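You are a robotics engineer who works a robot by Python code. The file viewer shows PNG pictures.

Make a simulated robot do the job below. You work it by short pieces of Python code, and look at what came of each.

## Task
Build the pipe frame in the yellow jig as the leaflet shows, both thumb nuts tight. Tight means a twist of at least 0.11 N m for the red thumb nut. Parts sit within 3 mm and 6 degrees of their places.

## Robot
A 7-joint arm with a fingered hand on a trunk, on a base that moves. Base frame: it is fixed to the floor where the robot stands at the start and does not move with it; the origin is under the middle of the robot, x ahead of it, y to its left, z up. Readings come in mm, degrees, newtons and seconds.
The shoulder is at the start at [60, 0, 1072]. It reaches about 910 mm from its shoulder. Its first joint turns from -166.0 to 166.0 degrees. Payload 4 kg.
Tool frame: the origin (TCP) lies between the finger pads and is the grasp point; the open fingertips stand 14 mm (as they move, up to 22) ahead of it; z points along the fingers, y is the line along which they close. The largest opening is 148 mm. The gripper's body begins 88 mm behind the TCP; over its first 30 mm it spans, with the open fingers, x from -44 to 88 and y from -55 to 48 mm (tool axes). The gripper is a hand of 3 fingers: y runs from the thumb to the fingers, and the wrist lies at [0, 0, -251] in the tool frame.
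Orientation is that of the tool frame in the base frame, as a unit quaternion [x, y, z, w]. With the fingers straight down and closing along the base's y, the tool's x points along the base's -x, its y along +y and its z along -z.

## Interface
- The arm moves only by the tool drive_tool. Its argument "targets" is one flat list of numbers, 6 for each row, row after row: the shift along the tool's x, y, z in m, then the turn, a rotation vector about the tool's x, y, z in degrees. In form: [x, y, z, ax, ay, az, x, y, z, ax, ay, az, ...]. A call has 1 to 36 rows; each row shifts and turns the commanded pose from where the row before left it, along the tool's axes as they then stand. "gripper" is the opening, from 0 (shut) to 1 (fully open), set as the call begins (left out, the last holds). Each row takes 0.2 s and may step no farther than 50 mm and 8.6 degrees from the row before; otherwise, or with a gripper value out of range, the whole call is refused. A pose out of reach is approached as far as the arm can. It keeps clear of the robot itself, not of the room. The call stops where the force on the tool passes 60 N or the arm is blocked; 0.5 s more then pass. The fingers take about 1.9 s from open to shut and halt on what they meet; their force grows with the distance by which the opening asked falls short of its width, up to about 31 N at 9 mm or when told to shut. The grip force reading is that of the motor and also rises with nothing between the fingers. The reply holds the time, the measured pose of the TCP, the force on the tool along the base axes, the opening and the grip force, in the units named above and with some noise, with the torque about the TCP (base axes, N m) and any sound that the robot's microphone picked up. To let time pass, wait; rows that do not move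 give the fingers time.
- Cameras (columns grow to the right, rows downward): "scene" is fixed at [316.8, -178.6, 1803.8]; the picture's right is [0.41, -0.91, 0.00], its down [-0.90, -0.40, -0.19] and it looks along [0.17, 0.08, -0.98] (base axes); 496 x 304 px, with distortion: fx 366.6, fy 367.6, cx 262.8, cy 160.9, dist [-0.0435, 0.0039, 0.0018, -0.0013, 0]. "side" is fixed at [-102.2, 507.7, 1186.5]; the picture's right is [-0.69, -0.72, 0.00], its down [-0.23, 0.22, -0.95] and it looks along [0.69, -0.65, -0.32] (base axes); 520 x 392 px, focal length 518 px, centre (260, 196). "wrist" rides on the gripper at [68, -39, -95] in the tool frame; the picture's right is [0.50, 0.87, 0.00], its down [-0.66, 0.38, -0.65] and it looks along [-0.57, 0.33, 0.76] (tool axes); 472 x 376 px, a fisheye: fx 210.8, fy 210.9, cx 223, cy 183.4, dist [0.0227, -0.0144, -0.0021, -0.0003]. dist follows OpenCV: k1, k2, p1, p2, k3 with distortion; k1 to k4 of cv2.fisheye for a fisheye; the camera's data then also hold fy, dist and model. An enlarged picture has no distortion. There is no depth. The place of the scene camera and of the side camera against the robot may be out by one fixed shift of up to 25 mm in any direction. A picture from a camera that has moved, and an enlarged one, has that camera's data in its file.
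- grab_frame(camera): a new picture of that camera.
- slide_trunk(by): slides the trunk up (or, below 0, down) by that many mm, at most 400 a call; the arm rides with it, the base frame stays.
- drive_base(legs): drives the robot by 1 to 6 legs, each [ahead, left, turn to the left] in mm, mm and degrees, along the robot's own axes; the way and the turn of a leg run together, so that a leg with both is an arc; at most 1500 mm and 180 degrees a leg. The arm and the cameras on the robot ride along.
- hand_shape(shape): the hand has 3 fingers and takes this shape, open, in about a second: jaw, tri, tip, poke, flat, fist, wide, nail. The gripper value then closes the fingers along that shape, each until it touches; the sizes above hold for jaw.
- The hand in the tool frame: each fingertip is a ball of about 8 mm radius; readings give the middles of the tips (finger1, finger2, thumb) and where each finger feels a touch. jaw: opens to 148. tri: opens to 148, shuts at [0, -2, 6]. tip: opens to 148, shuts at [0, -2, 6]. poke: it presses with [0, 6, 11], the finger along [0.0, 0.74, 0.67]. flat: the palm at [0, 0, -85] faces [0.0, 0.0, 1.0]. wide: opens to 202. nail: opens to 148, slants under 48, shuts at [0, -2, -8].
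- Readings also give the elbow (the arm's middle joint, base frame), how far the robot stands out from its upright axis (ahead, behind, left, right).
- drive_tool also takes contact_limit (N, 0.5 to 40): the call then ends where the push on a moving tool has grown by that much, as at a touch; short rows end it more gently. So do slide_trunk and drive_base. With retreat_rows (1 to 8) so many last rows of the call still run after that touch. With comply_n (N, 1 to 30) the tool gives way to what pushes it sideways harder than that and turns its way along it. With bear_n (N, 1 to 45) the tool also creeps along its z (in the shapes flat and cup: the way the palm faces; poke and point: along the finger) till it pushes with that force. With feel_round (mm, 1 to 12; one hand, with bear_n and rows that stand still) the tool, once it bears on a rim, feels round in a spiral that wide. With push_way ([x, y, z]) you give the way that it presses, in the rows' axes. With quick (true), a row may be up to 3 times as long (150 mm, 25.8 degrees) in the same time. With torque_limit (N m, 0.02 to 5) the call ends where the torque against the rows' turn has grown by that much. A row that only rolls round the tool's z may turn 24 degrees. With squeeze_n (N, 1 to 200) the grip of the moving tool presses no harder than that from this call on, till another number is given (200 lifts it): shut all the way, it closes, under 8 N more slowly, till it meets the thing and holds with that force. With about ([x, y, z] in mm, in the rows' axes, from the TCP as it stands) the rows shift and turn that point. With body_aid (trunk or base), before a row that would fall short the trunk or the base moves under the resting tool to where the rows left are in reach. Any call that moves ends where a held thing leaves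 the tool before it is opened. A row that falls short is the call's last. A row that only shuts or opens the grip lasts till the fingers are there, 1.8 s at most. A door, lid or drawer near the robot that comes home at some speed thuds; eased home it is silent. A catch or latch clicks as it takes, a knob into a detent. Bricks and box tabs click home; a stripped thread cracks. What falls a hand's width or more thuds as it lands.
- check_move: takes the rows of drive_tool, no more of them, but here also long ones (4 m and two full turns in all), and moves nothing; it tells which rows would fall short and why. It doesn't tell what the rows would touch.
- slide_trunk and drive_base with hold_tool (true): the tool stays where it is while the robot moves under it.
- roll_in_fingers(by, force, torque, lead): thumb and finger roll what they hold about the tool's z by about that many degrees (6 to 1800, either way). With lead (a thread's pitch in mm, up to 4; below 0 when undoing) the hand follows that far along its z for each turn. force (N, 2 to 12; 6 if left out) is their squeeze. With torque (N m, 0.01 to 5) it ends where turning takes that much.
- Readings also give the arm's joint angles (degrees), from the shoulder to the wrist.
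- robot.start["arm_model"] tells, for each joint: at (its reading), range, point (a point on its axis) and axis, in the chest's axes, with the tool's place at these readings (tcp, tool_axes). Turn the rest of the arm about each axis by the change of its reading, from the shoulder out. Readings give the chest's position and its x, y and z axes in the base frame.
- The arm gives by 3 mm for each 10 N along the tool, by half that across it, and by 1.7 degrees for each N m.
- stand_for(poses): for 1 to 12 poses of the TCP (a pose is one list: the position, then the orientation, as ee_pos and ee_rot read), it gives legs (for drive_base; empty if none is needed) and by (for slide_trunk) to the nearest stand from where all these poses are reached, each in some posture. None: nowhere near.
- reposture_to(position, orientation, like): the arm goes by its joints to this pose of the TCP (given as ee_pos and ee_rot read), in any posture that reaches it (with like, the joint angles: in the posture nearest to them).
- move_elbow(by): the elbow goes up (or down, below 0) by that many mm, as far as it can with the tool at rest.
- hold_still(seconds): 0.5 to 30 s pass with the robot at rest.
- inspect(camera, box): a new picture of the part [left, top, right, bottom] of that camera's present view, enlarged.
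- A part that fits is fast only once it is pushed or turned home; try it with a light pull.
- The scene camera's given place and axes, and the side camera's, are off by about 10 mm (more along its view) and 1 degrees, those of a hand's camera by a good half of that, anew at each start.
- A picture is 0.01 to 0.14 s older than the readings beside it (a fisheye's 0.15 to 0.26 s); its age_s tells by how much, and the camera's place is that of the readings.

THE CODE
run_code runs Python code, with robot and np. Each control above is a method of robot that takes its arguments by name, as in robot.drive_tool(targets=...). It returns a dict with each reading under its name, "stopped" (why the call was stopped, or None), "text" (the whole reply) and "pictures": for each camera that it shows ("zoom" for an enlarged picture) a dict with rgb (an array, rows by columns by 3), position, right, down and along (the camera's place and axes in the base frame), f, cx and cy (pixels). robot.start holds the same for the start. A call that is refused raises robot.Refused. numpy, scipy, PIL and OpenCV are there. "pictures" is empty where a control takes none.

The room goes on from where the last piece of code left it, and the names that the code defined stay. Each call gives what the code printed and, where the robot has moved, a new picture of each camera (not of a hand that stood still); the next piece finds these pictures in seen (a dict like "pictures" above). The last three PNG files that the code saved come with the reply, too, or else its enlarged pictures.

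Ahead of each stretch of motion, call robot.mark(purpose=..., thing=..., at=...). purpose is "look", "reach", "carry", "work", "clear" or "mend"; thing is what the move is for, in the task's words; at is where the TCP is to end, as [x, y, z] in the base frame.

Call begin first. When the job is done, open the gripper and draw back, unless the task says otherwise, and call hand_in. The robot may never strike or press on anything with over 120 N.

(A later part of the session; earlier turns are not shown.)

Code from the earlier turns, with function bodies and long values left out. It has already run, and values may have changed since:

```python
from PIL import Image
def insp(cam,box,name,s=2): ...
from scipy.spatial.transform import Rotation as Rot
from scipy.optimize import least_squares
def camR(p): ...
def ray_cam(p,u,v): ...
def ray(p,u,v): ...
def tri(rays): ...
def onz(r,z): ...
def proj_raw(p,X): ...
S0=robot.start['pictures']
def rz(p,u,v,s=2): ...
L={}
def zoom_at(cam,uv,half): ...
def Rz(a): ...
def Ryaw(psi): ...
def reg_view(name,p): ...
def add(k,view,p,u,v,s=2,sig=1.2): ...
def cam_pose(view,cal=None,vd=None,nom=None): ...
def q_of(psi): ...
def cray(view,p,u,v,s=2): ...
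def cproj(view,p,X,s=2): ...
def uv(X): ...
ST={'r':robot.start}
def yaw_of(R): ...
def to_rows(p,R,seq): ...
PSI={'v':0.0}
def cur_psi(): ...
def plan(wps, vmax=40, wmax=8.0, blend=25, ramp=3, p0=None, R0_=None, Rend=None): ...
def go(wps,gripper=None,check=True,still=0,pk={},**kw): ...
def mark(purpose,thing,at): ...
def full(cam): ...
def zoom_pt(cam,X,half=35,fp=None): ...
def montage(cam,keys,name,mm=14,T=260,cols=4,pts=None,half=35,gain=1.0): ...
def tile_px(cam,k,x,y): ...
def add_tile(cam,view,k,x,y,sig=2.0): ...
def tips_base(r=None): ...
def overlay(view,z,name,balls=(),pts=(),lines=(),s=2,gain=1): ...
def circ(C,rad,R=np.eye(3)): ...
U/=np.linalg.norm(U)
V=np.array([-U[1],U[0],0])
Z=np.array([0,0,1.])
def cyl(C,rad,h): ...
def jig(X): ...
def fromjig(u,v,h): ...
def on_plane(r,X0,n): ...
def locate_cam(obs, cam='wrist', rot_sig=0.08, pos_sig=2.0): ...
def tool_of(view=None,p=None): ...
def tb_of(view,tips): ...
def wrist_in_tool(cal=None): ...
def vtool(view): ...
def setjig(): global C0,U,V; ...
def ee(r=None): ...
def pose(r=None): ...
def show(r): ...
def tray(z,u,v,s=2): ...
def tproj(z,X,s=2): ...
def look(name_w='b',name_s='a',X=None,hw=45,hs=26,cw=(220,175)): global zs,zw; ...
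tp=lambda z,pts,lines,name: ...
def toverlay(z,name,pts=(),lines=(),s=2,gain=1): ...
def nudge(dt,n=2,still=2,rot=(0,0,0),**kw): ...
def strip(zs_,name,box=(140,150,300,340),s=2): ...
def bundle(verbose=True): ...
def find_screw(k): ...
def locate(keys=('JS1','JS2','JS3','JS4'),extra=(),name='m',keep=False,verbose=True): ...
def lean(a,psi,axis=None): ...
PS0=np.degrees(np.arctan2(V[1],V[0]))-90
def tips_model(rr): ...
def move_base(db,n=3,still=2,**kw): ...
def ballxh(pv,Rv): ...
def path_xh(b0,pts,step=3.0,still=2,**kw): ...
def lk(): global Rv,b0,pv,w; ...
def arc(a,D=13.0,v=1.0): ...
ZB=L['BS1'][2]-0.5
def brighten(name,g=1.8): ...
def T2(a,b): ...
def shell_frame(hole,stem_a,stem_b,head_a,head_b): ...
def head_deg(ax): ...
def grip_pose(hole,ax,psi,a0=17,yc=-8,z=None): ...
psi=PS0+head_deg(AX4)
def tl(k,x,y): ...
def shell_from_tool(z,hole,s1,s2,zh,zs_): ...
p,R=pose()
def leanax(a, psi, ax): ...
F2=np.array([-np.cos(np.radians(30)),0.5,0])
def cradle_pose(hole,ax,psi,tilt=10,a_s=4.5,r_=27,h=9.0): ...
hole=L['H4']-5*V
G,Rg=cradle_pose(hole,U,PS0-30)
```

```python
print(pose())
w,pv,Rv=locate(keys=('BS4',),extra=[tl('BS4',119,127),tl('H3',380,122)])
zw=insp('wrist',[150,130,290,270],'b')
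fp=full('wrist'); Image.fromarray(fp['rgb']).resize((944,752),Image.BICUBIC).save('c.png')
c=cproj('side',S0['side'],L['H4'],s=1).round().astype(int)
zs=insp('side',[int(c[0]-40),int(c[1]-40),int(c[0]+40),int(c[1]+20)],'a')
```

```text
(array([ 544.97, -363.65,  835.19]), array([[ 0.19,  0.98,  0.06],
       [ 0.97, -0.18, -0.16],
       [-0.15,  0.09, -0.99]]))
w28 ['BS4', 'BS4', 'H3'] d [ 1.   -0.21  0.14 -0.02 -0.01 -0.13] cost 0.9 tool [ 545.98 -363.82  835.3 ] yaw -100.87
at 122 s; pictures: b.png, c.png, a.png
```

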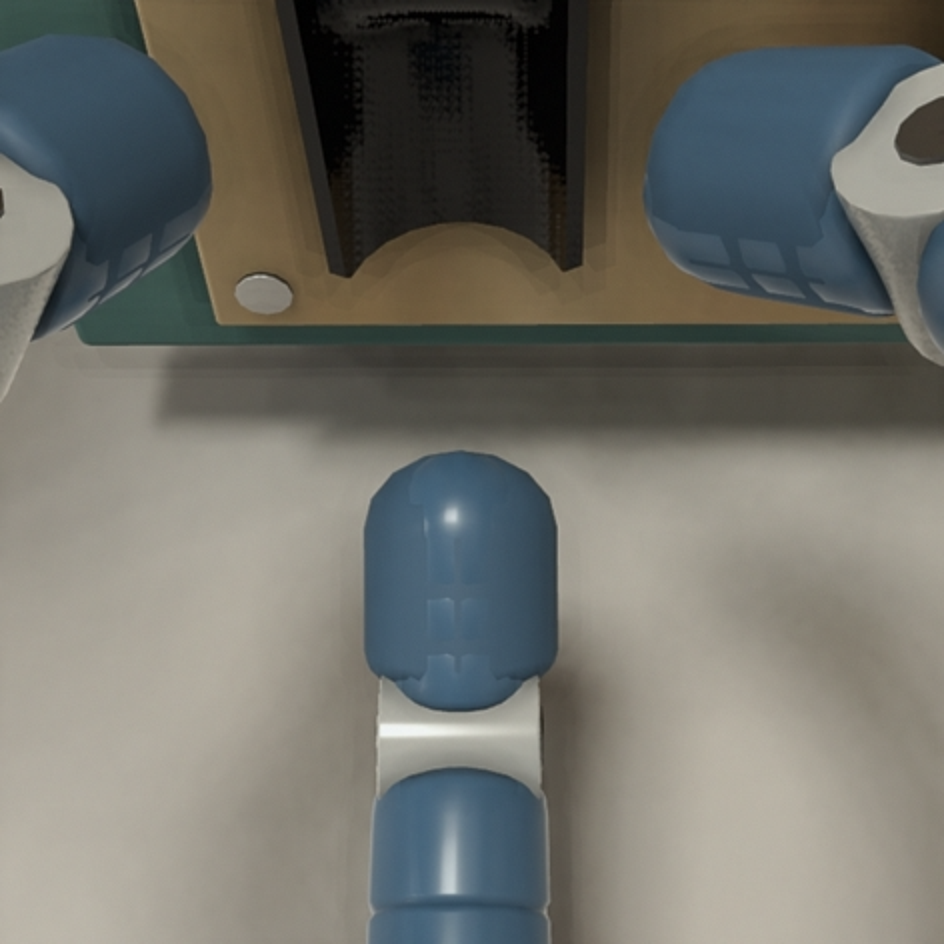

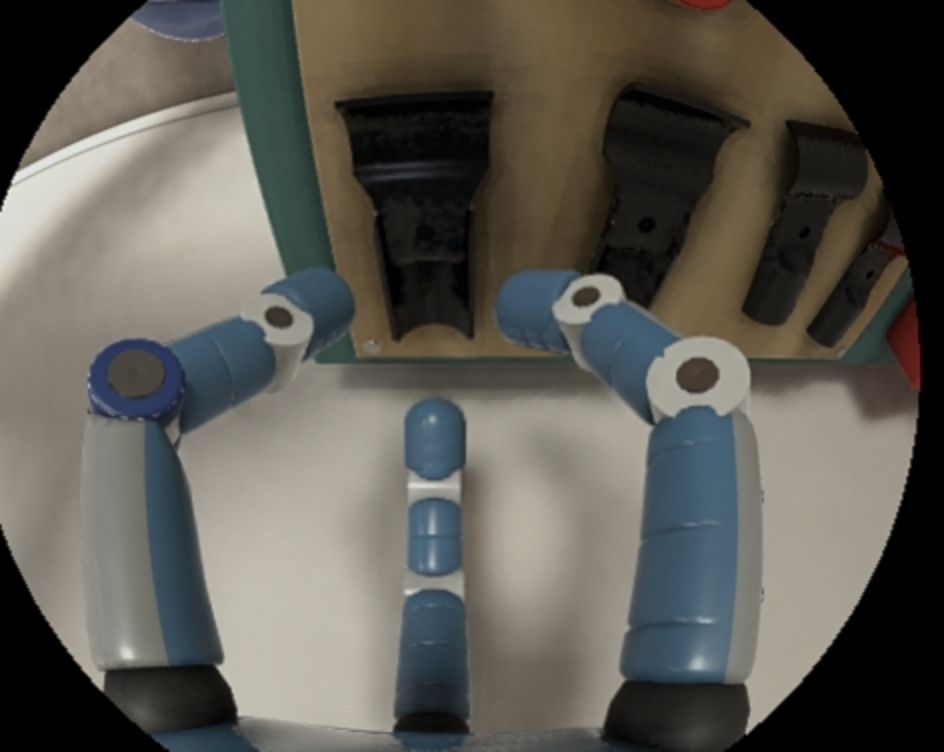

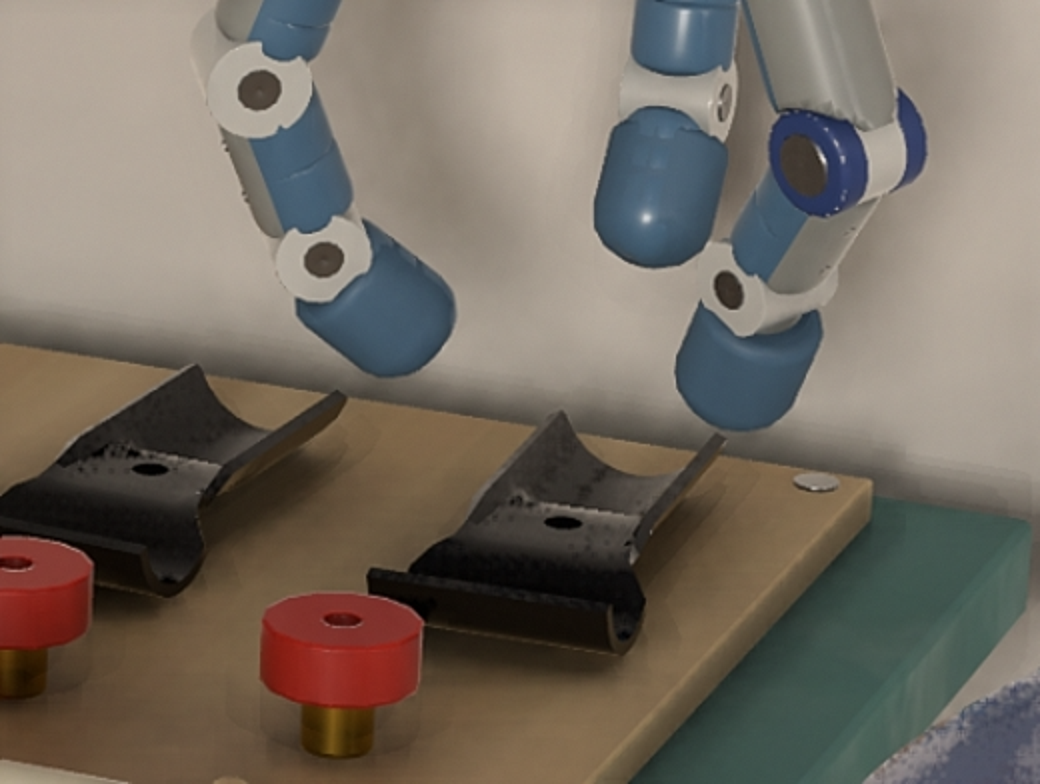

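```python
zw=insp('wrist',[150,35,290,185],'b'); brighten('b',1.8)
```

```text
at 122 s; pictures: b.png
```

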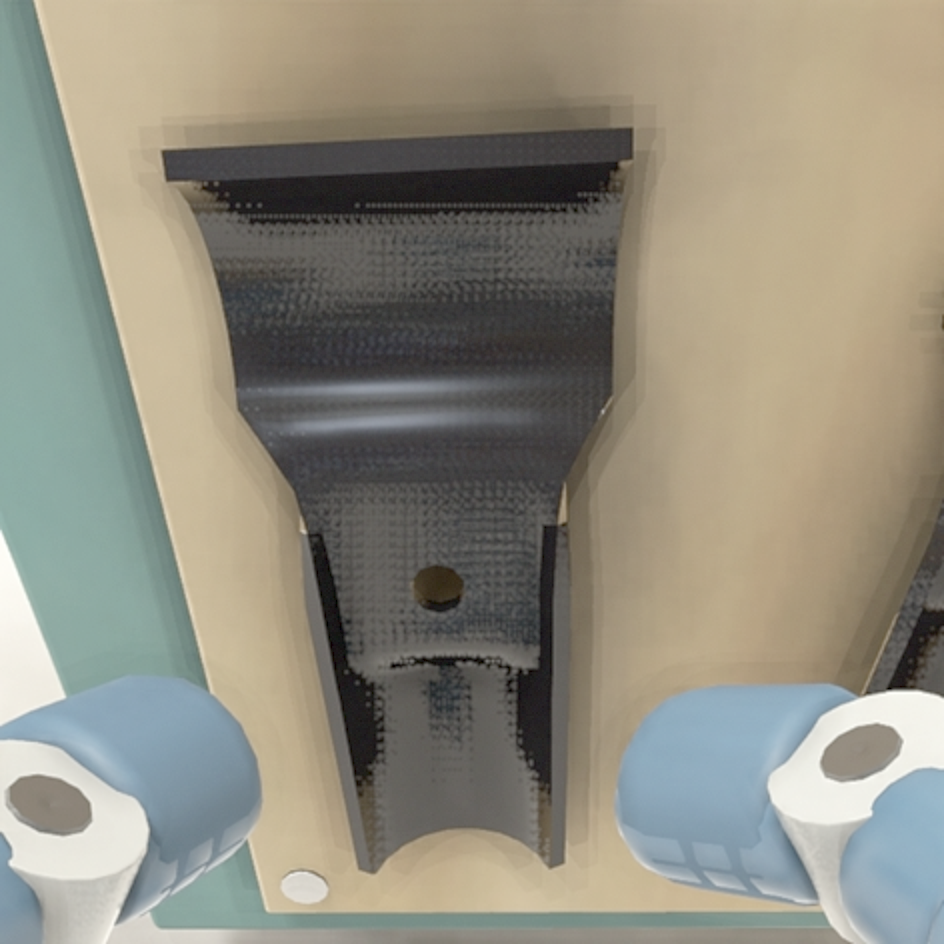

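```python
def P(u,v,h,view=w,z=zw): return onz(cray(view,z,u,v),ZB+h)
hole=P(438,588,9); e1,e2=P(359,868,11),P(565,864,11); s1,s2=P(303,533,11),P(567,526,11); h1,h2=P(163,151,11),P(633,128,11)
for n_,X in dict(hole=hole,e1=e1,e2=e2,s1=s1,s2=s2,h1=h1,h2=h2).items(): print(n_,X,uv(X))
print('w end',np.linalg.norm(e1-e2),'w start',np.linalg.norm(s1-s2),'w head',np.linalg.norm(h1-h2))
ax=(e1+e2)/2-(h1+h2)/2; print('len',np.linalg.norm(ax)); ax/=np.linalg.norm(ax); print('heading',head_deg(ax))
print('lat offs',[(X-hole)@np.cross(Z,ax) for X in [(e1+e2)/2,(s1+s2)/2,(h1+h2)/2]],[(X-hole)@ax for X in [(e1+e2)/2,(s1+s2)/2,(h1+h2)/2]])
G,RG=cradle_pose(hole,ax,PS0-30+head_deg(ax))
print(G,G-pv, np.degrees(Rot.from_matrix(Rv.T@RG).as_rotvec()))
print(F2, ST['r']['text'])
```

```text
hole [ 538.02 -348.    796.66] [504.71 394.76 796.66]
e1 [ 540.09 -396.46  798.66] [551.19 380.88 798.66]
e2 [ 569.29 -385.76  798.66] [550.61 411.97 798.66]
s1 [ 521.56 -344.92  798.66] [496.42 380.21 798.66]
s2 [ 548.96 -334.77  798.66] [495.78 409.42 798.66]
h1 [ 503.57 -313.95  798.66] [461.27 373.33 798.66]
h2 [ 540.69 -299.61  798.66] [459.85 413.09 798.66]
w end 31.095385673101934 w start 29.216979450263114 w head 39.7913801300549
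len 90.39829908675124
heading 2.039851030280906
lat offs [np.float64(0.026543828412670067), np.float64(0.3679444004244177), np.float64(0.02654382841267008)] [np.float64(46.22069418512905), np.float64(-8.60649906952531), np.float64(-44.17760490162217)]
[ 544.06 -363.63  804.91] [ -1.92   0.19 -30.38] [-0.15 -0.05 -2.  ]
[-0.87  0.5   0.  ] t: 121.6
ee_pos: [545.0, -363.7, 836.8]
ee_rot: [0.767, 0.636, -0.028, 0.08]
force: [-0.3, 0.7, 0.8]
mean force: [0.27, -0.16, 0.02]
ft_torque: [0.02, -0.01, -0.02]
width: 47.4
grasp_force: 0.1
shape: tip
fingertips: [[26.7, 16.1, 5.9], [-26.8, 16.2, 6.0], [-0.5, -32.6, 6.5]]
joint angles: [-4.5, 34.8, -30.4, 117.9, 21.6, 26.2, -28.6]
elbow: [372.0, -179.9, 1330.8]
joints allow a turn about the tool's z of: [240.0, -220.0]
trunk travel left (down, up): [-507.0, 83.0]
robot x, y, heading: [94.4, -178.6, -0.1]
stands out: [503.0, 328.0, 326.0, 315.0]
chest position: [94.5, -180.8, 1072.2]
chest axes: [[1.0, -0.0001, -0.0001], [0.0001, 1.0, 0.0], [0.0001, 0.0, 1.0]]
at 122 s; pictures: none, as the robot has not moved
```

```python
H4=hole.copy(); AX4=ax.copy()
mark('reach','lower shell',G)
d=Rv.T@(G+[0,0,0.3]-pv); rv=np.degrees(Rot.from_matrix(Rv.T@RG).as_rotvec())
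r=nudge(d,n=6,still=3,rot=rv,contact_limit=3)
PSI['v']=PS0-30+head_deg(ax)
zw=insp('wrist',[130,60,310,240],'b'); brighten('b',1.6)
c=cproj('side',S0['side'],H4,s=1).round().astype(int)
zs=insp('side',[int(c[0]-36),int(c[1]-32),int(c[0]+36),int(c[1]+22)],'a')
```

```text
t: 123.6 | ee_pos: [543.0, -364.4, 806.8] | force: [0.3, 0.3, 0.0] | mean force: [0.03, -0.19, -0.27] | ft_torque: [0.03, -0.02, 0.0] | width: 47.8 | grasp_force: 0.1 | fingertips: [[26.7, 16.1, 5.9], [-26.8, 16.2, 6.0], [-0.5, -32.6, 6.5]] | joint angles: [-0.7, 37.9, -26.1, 118.5, 23.2, 21.5, -32.0] | CAMTOOL [ 542.86 -364.94  804.43] yaw -98.76 tilt 9.86 | stopped: None
at 124 s; pictures: scene, wrist, side, b.png, a.png
```

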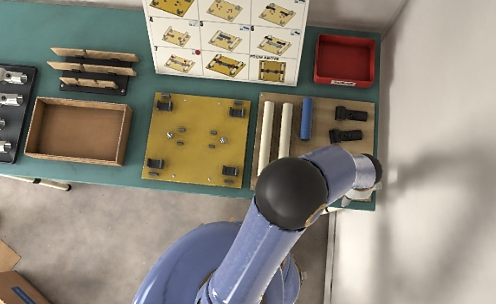

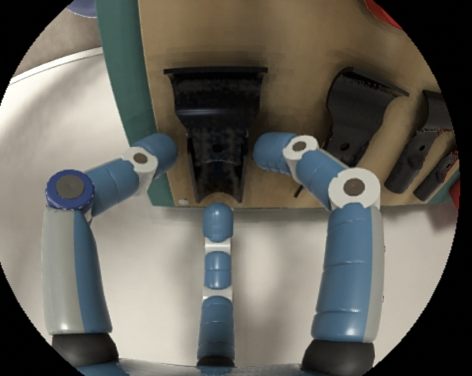

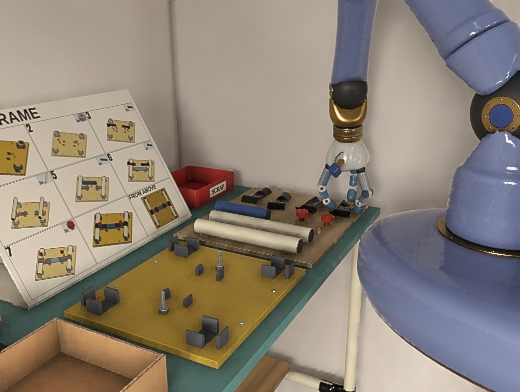

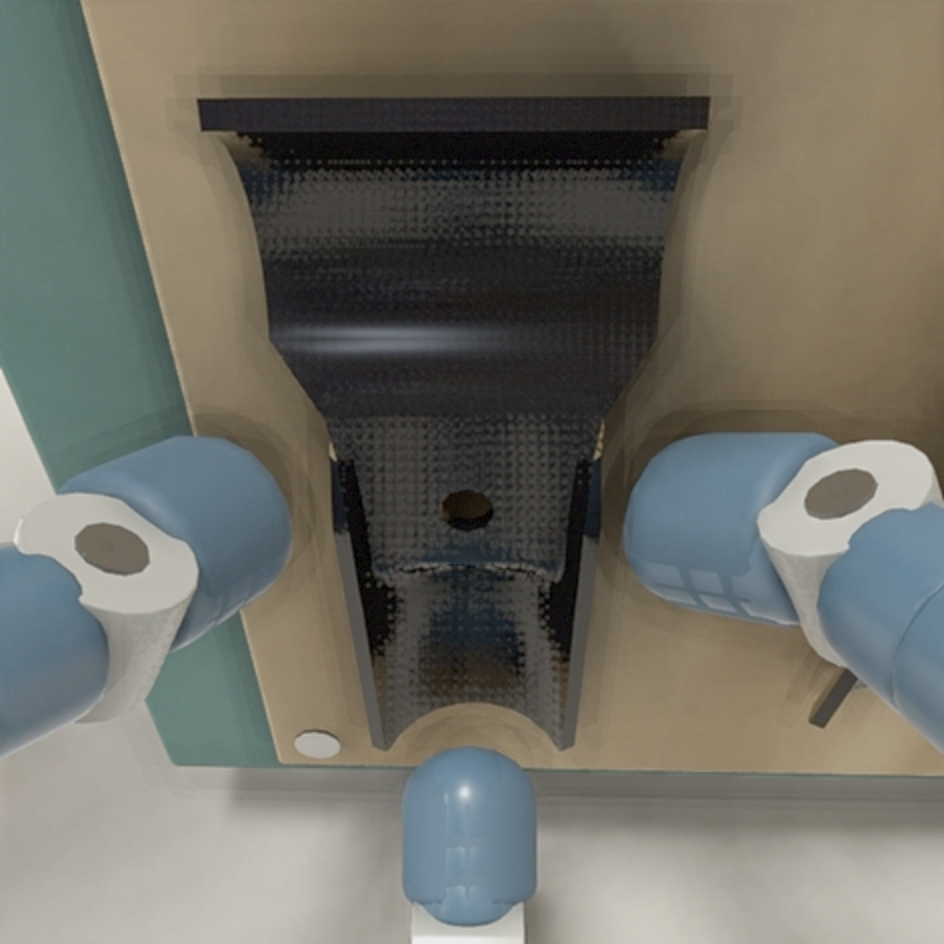

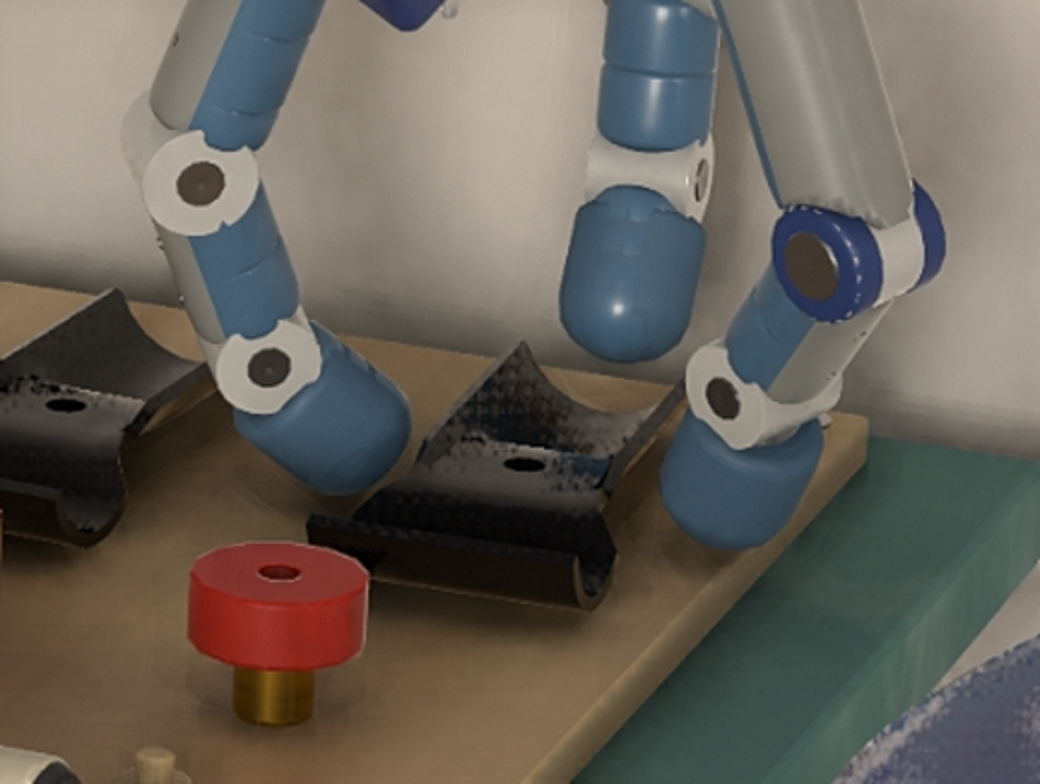

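```python
w,pv,Rv=locate(keys=('BS4',),extra=[('BS4',zw,317,744)])
L['H4n']=H4.copy()
w,pv,Rv=locate(keys=('BS4',),extra=[('BS4',zw,317,744),('H4n',zw,467,510)])
for t in ST['r']['fingertips']:
    X=pv+Rv@np.array(t); print('a %.1f lat %.1f h %.1f'%((X-H4)@AX4,(X-H4)@np.cross(Z,AX4),X[2]-ZB))
# shell model (in shell frame: a, lat, h)
SH=dict(hole=(0,0,9),e1=(46.3,-15.3,11),e2=(46.3,15.3,11),s1=(-8.4,-15.3,11),s2=(-8.4,15.3,11),h1=(-44.3,-19.8,11),h2=(-44.3,19.8,11))
def fit_shell(z,obs,T0=None,verbose=True):
    # obs: dict name->(u,v); returns (t,R): shell frame (a,lat,h; origin at hole axis, h=0) in tool frame
    keys=list(obs)
    if T0 is None: T0=ST['T0']
    t0,R0_=T0
    def res(x):
        R=R0_@Rot.from_rotvec(x[3:]/50).as_matrix(); t=t0+x[:3]
        return np.concatenate([(tproj(z,t+R@np.array(SH[k],float))-np.array(obs[k])) for k in keys]+[x*0.02])
    s=least_squares(res,np.zeros(6)); x=s.x
    R=R0_@Rot.from_rotvec(x[3:]/50).as_matrix(); t=t0+x[:3]
    if verbose: print('rms px %.1f'%np.sqrt(np.mean(s.fun[:-6]**2)),'dt',R0_.T@x[:3],'drot(roll,pitch,yaw)',np.degrees(x[3:]/50))
    return t,R
Rs=np.column_stack([AX4,np.cross(Z,AX4),Z]); T0=(Rv.T@(np.array([*H4[:2],ZB])-pv),Rv.T@Rs); ST['T0']=T0
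T1=fit_shell(zw,dict(hole=(467,510),e1=(374,747),e2=(575,745),s1=(331,460),s2=(601,460),h1=(198,99),h2=(710,97)))
print(T1)
```

```text
w29 ['BS4'] d [ 0.39 -0.38  0.79  0.05 -0.01  0.01] cost 0.5 tool [ 543.3  -365.37  805.3 ] yaw -98.75
w30 ['BS4', 'H4n'] d [ 0.25  0.61  1.22  0.1  -0.01  0.03] cost 1.1 tool [ 543.16 -364.43  805.8 ] yaw -98.74
a 3.3 lat 26.1 h 9.7
a 49.1 lat -0.4 h 17.6
a 2.8 lat -29.6 h 9.0
rms px 2.9 dt [ 0.4   0.06 -0.49] drot(roll,pitch,yaw) [ 0.08 -0.17  0.14]
(array([17.71, -8.81, 15.45]), array([[-0.85,  0.5 , -0.15],
       [ 0.49,  0.87,  0.08],
       [ 0.17, -0.  , -0.99]]))
at 124 s; pictures: 677_zoom.png, 680_zoom.png
```

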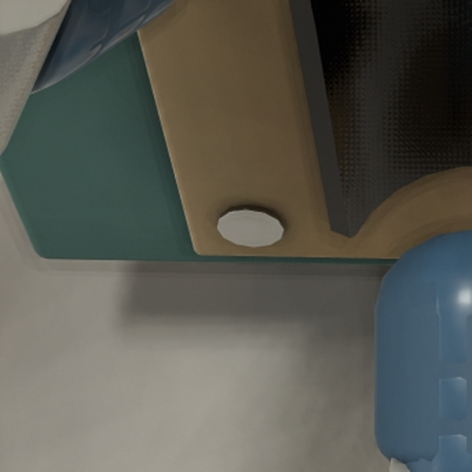

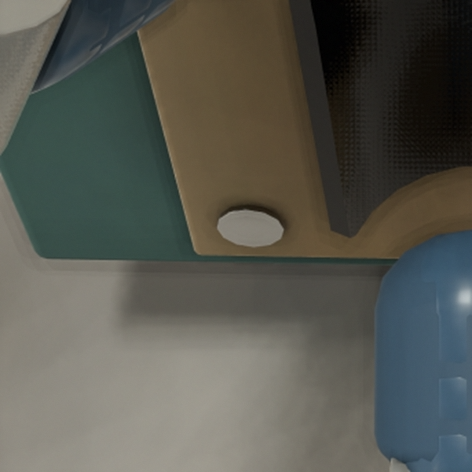

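```python
mark('reach','lower shell',pv)
lat=np.cross(Z,AX4)
r=move_base(1.1*lat+0.8*AX4+[0,0,-0.2],n=1,still=1)
r=show(robot.drive_tool(targets=[0.0]*6*6,gripper=34/148,squeeze_n=6))
def lk(g=1.6):
    global zw,zs
    zw=insp('wrist',[130,60,310,240],'b'); brighten('b',g)
    c=cproj('side',S0['side'],pose()[0]+[0,0,-8],s=1).round().astype(int)
    zs=insp('side',[int(c[0]-40),int(c[1]-28),int(c[0]+40),int(c[1]+32)],'a')
lk()
```

```text
t: 124.2 | ee_pos: [545.3, -363.6, 807.5] | force: [0.0, -0.5, -0.4] | ft_torque: [0.01, -0.01, -0.02] | width: 47.8 | grasp_force: 0.1 | fingertips: [[26.7, 16.1, 5.9], [-26.8, 16.2, 6.0], [-0.5, -32.6, 6.5]] | joint angles: [-0.8, 38.1, -26.1, 118.1, 23.1, 21.7, -31.9] | CAMTOOL [ 545.12 -363.62  805.68] yaw -98.60 tilt 9.83 | stopped: None
t: 126.3 | ee_pos: [545.3, -363.5, 807.4] | force: [-0.4, 0.5, 0.2] | mean force: [0.08, -0.2, 0.09] | ft_torque: [0.0, 0.0, -0.03] | width: 33.7 | grasp_force: 1.6 | fingertips: [[21.8, 12.4, 5.9], [-18.9, 10.3, 4.9], [-0.4, -23.7, 6.5]] | touch: [[19.7, 8.4, 4.9], -, [2.5, -19.2, 4.5]] | joint angles: [-0.7, 38.1, -26.1, 118.1, 23.2, 21.7, -31.9] | CAMTOOL [ 545.07 -363.64  805.61] yaw -98.60 tilt 9.85 | stopped: None
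at 126 s; pictures: scene, wrist, side, b.png, a.png
```

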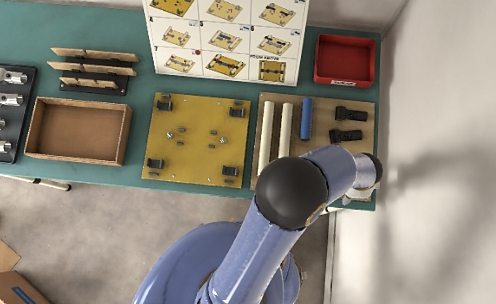

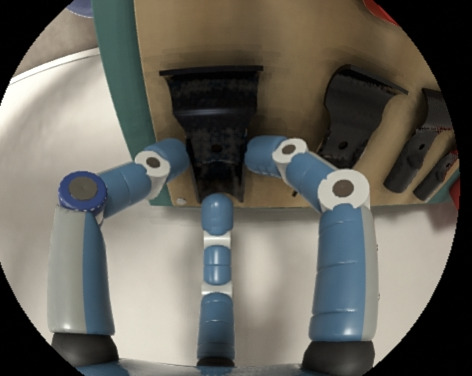

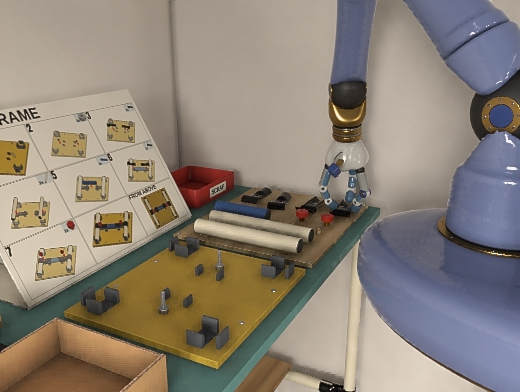

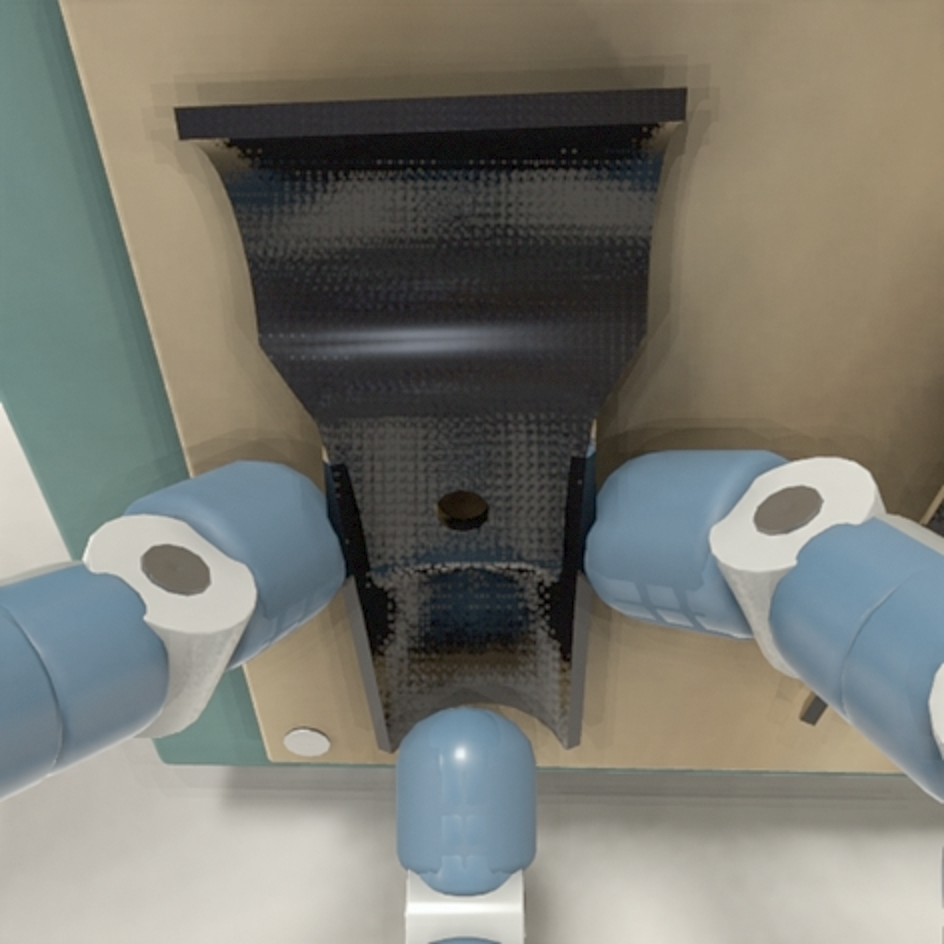

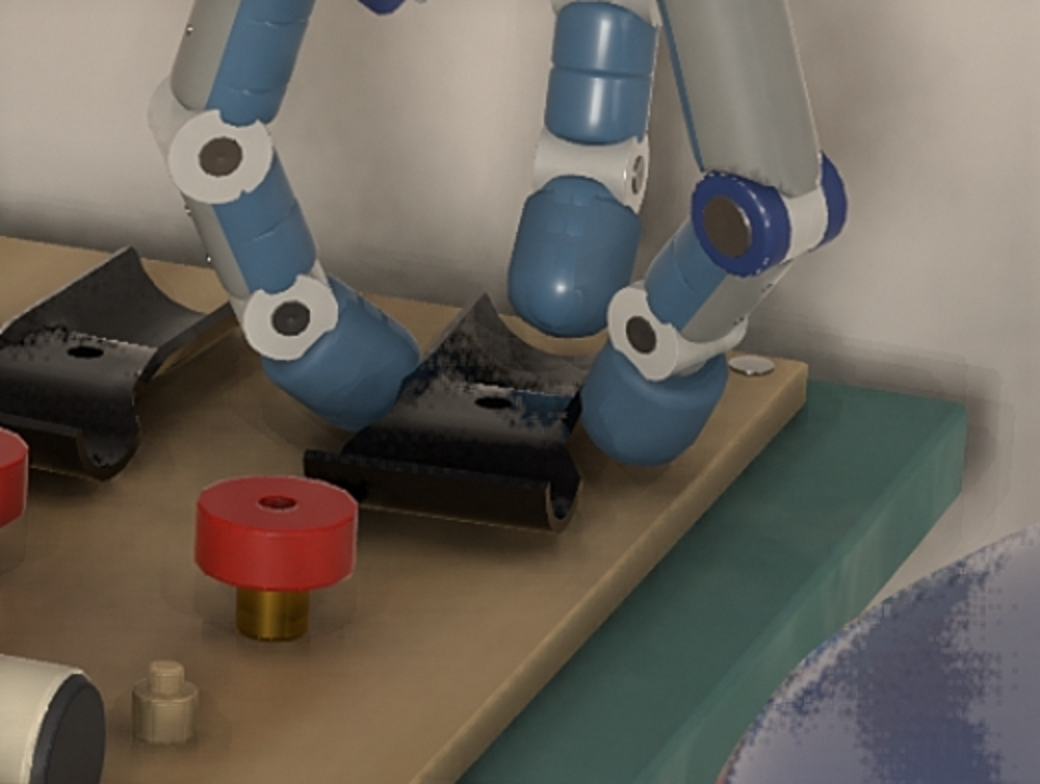

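```python
r=show(robot.drive_tool(targets=[0.0]*6*5,gripper=30/148,squeeze_n=4))
lk()
```

```text
t: 127.5 | ee_pos: [545.2, -363.6, 807.4] | force: [0.0, -0.6, -0.1] | mean force: [-0.23, -0.01, 0.06] | ft_torque: [-0.05, 0.01, -0.02] | width: 32.1 | grasp_force: 4.4 | fingertips: [[21.8, 12.4, 5.9], [-16.8, 9.9, 3.3], [-0.4, -23.7, 6.5]] | touch: [[18.8, 7.5, 5.2], -, [2.5, -19.0, 5.4]] | joint angles: [-0.7, 38.2, -26.1, 118.1, 23.2, 21.7, -31.9] | CAMTOOL [ 545.06 -363.65  805.52] yaw -98.60 tilt 9.86 | stopped: None
at 128 s; pictures: scene, wrist, side, b.png, a.png
```

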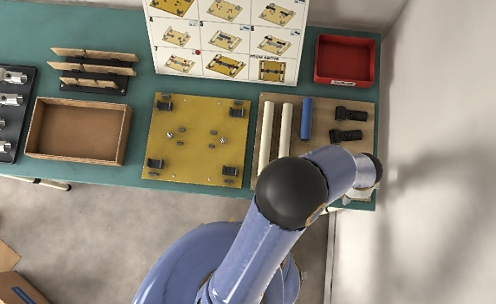

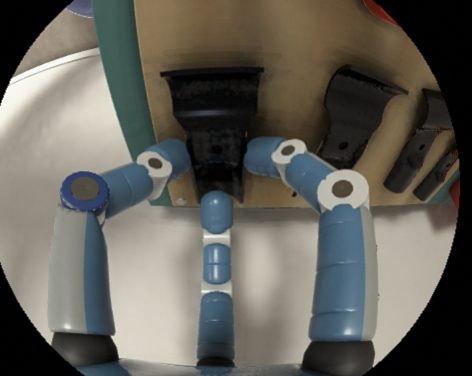

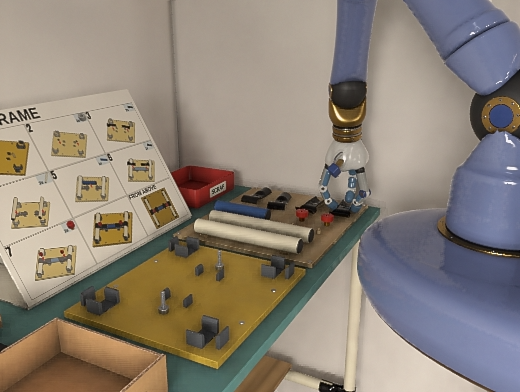

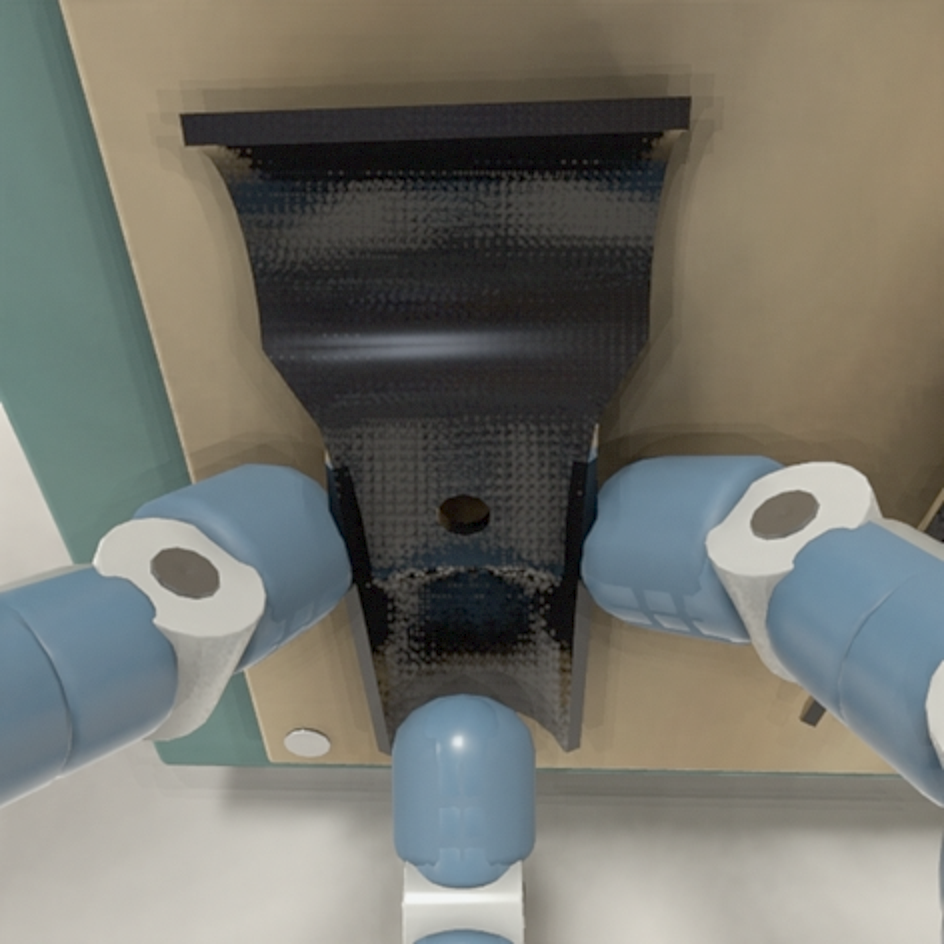

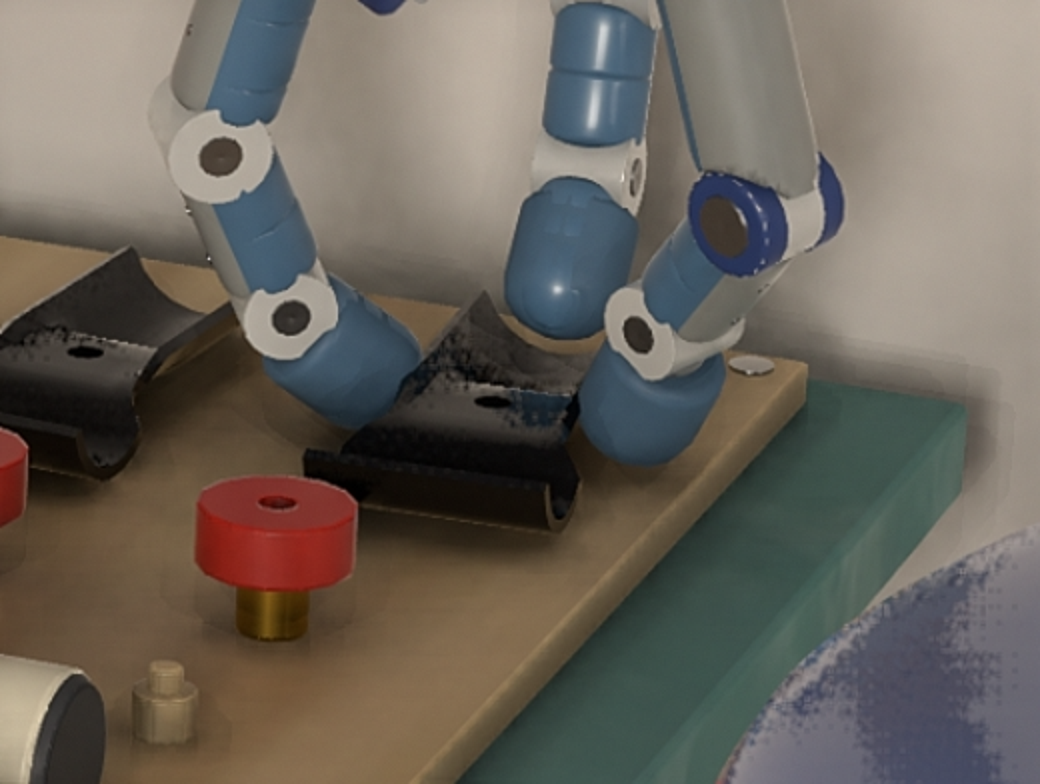

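```python
mark('carry','lower shell',pose()[0]+[0,0,8])
r=move_base([0,0,8],n=3,still=3)
lk()
```

```text
t: 128.8 | ee_pos: [545.3, -364.8, 815.3] | force: [-0.2, 0.3, 0.7] | mean force: [-0.07, 0.05, -0.78] | ft_torque: [-0.01, -0.01, 0.05] | width: 32.1 | grasp_force: 3.6 | fingertips: [[21.8, 12.4, 5.9], [-16.8, 9.9, 3.3], [-0.4, -23.7, 6.5]] | touch: [[19.4, 7.3, 6.4], -, [2.1, -19.5, 4.5]] | joint angles: [-1.5, 37.1, -27.0, 118.1, 22.5, 22.8, -31.4] | CAMTOOL [ 543.67 -365.1   814.91] yaw -98.73 tilt 9.91 | stopped: None
at 129 s; pictures: scene, wrist, side, b.png, a.png
```

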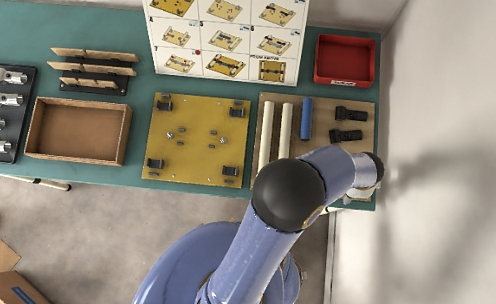

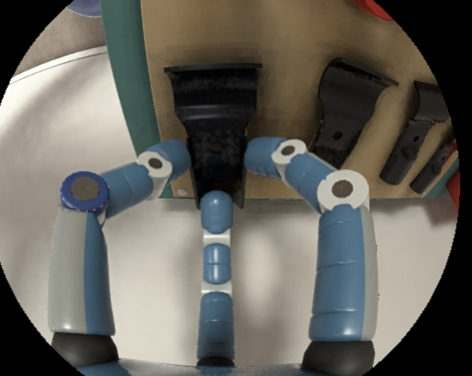

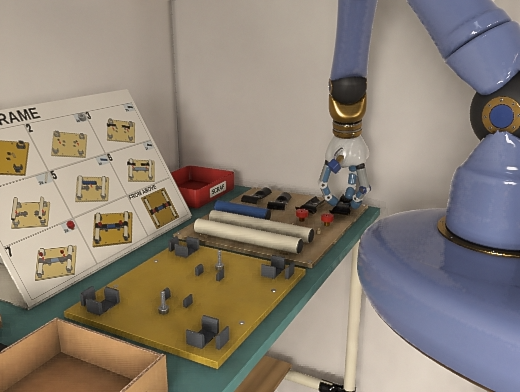

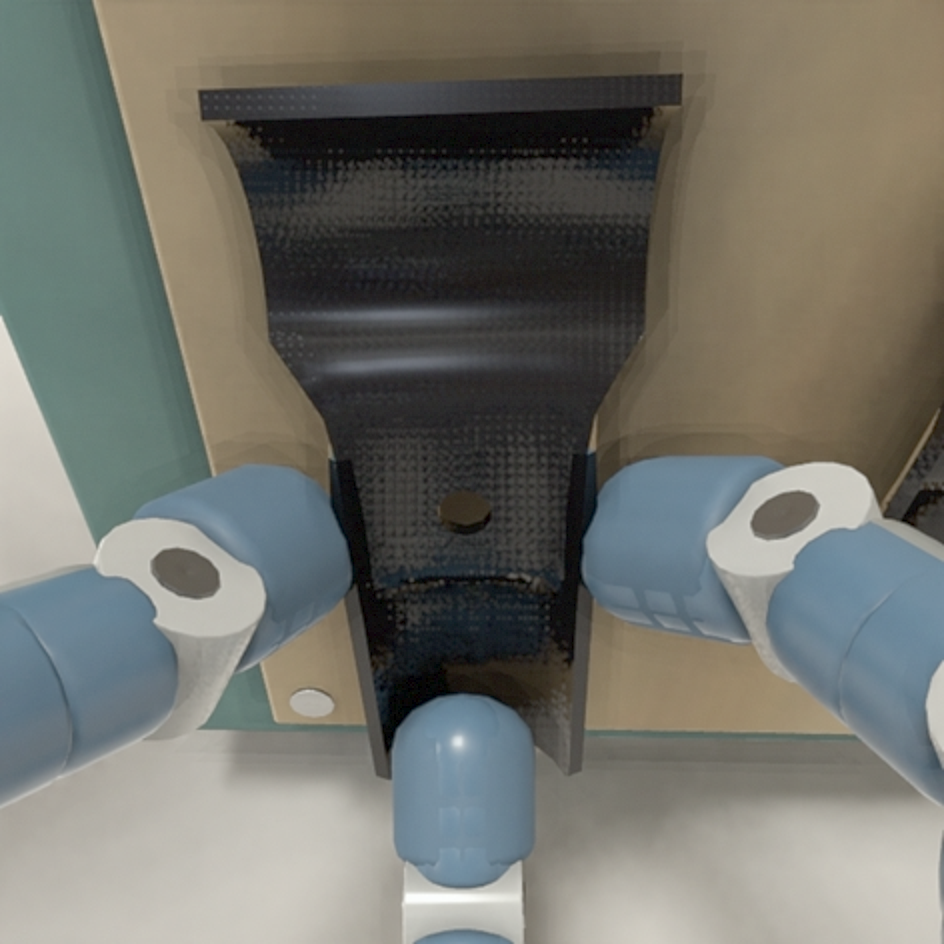

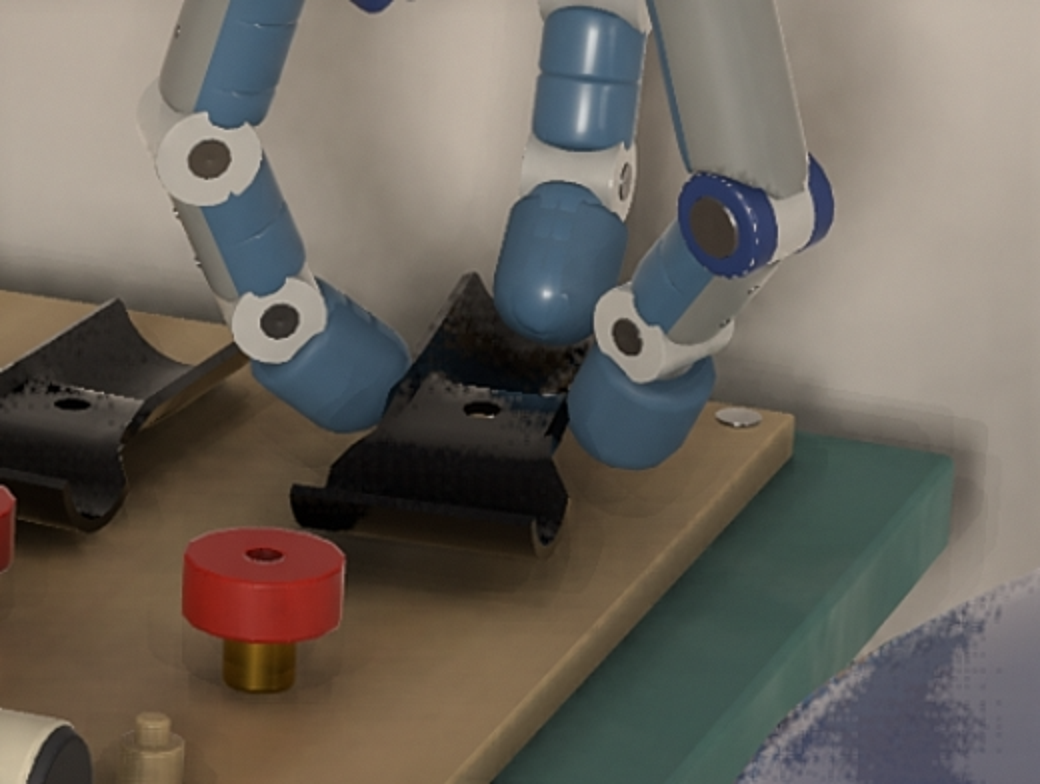

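```python
T2=fit_shell(zw,dict(hole=(465,512),e1=(376,777),e2=(582,771),s1=(334,460),s2=(597,452),h1=(200,91),h2=(682,74)))
def tips_in_shell(T,r=None):
    r=r or ST['r']
    for t in r['fingertips']: print('tip in shell frame',T[1].T@(np.array(t)-T[0]))
tips_in_shell(T2)
r=move_base([0,0,7],n=3,still=4)
lk()
```

```text
rms px 3.5 dt [ 2.37 -0.28 -1.03] drot(roll,pitch,yaw) [-0.9  -7.17  1.41]
tip in shell frame [ 5.19 20.5  10.96]
tip in shell frame [36.7  -1.75 14.81]
tip in shell frame [  5.42 -21.87   9.82]
t: 130.3 | ee_pos: [544.8, -364.7, 822.0] | force: [-0.3, 0.4, 0.0] | mean force: [0.08, -0.12, -0.59] | ft_torque: [-0.01, 0.0, 0.02] | width: 32.1 | grasp_force: 3.7 | fingertips: [[21.8, 12.4, 5.9], [-16.8, 9.9, 3.3], [-0.4, -23.7, 6.5]] | touch: [[18.9, 8.8, 5.3], -, [4.0, -18.8, 5.6]] | joint angles: [-2.1, 36.2, -27.8, 118.2, 21.9, 23.7, -31.0] | CAMTOOL [ 544.48 -365.44  821.34] yaw -98.72 tilt 9.87 | stopped: None
at 130 s; pictures: scene, wrist, side, b.png, a.png
```

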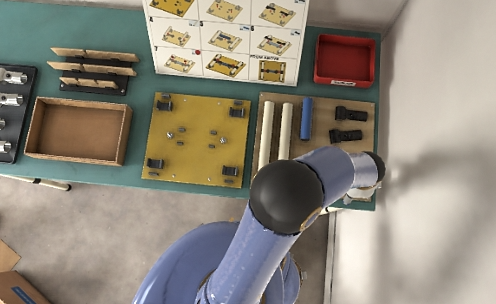

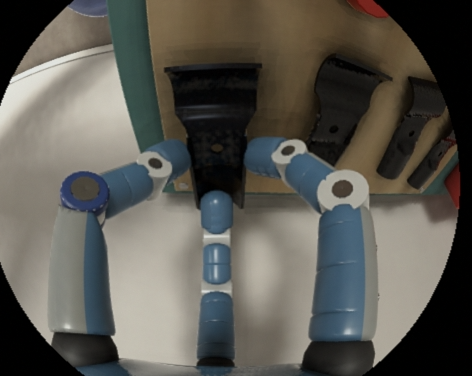

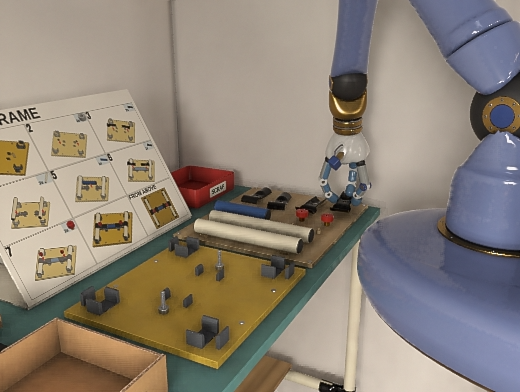

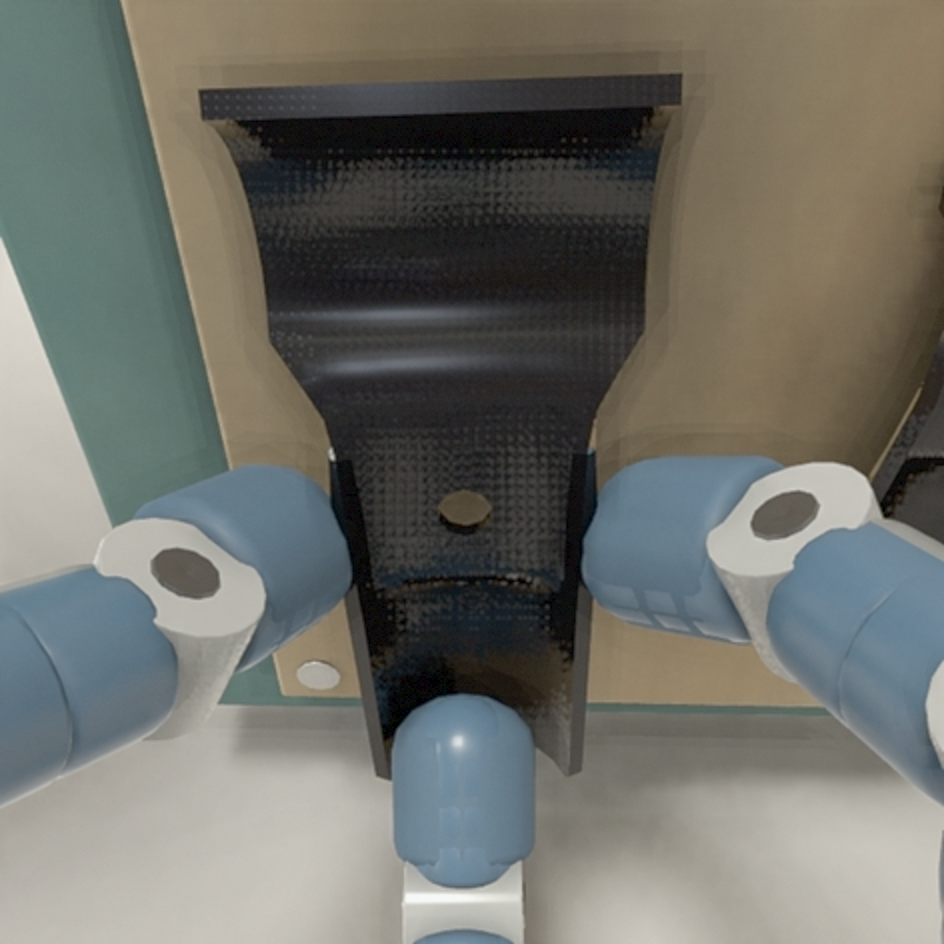

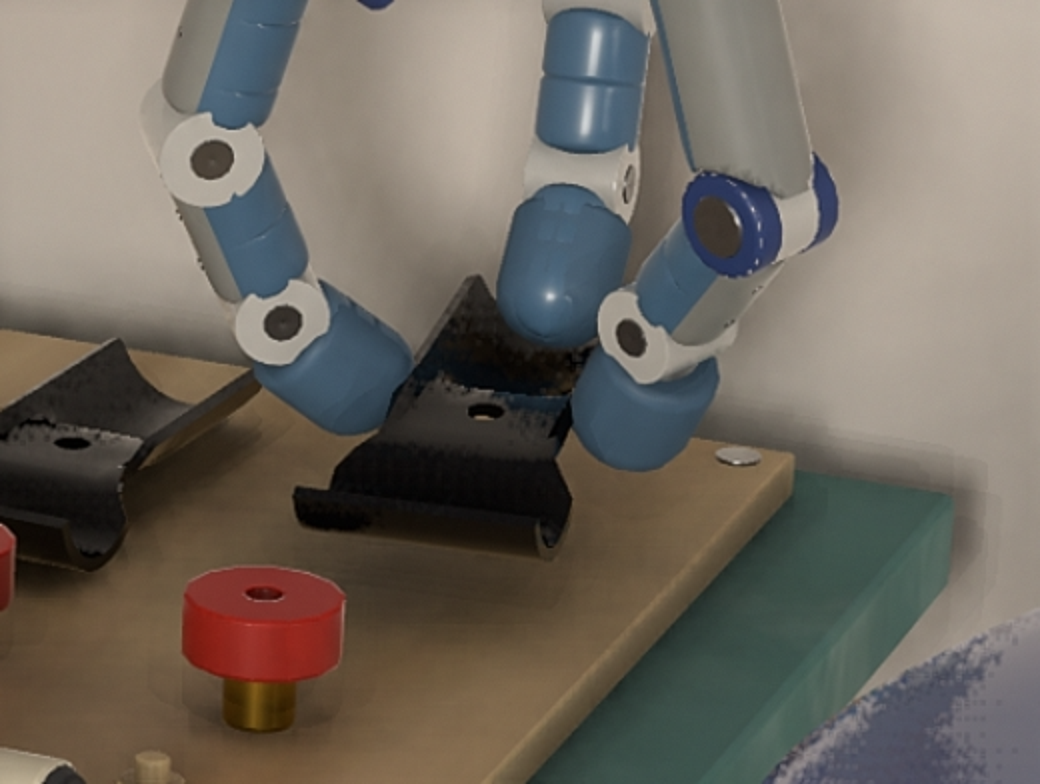

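```python
def place_pose(T,origin,Rs):
    R=Rs@T[1].T; return np.array(origin)-R@T[0],R
RsL=np.column_stack([U,V,Z])
pH,RH=place_pose(T2,[*L['SL'][:2],822.1+12-6.6],RsL)
print(pH,yaw_of(RH),np.degrees(np.arccos(-RH[2,2])),U,V,L['SL'],L['SR'])
```

```text
[467.36 148.04 844.66] -102.25889863680364 2.892734221579575 [ 0.33 -0.95  0.  ] [0.95 0.33 0.  ] [463.21 164.67 822.14] [512.89  21.   822.17]
at 130 s; pictures: none, as the robot has not moved
```

```python
p,_=pose(); ps=yaw_of(RH)
mark('carry','lower shell',pH)
r=go([(np.r_[p[:2]-8*U[:2]+3*V[:2],860],PSI['v']),(np.r_[pH[:2]+8*U[:2],862],ps),(pH,ps)],still=3,pk=dict(vmax=26,blend=30,ramp=5,Rend=RH))
lk()
```

```text
29 rows
t: 136.3 | ee_pos: [466.7, 149.3, 845.0] | force: [0.3, -0.2, -0.8] | mean force: [-0.17, -0.07, -0.67] | ft_torque: [0.0, 0.03, 0.05] | width: 32.0 | grasp_force: 4.1 | fingertips: [[21.8, 12.4, 5.9], [-16.8, 9.9, 3.3], [-0.4, -23.7, 6.5]] | touch: [[18.3, 8.4, 6.0], -, [3.4, -19.2, 4.6]] | joint angles: [-72.4, 39.8, -31.6, 105.8, 25.4, 42.3, 39.8] | CAMTOOL [465.41 148.34 844.03] yaw -102.36 tilt 2.99 | stopped: None
at 136 s; pictures: scene, wrist, side, b.png, a.png
```

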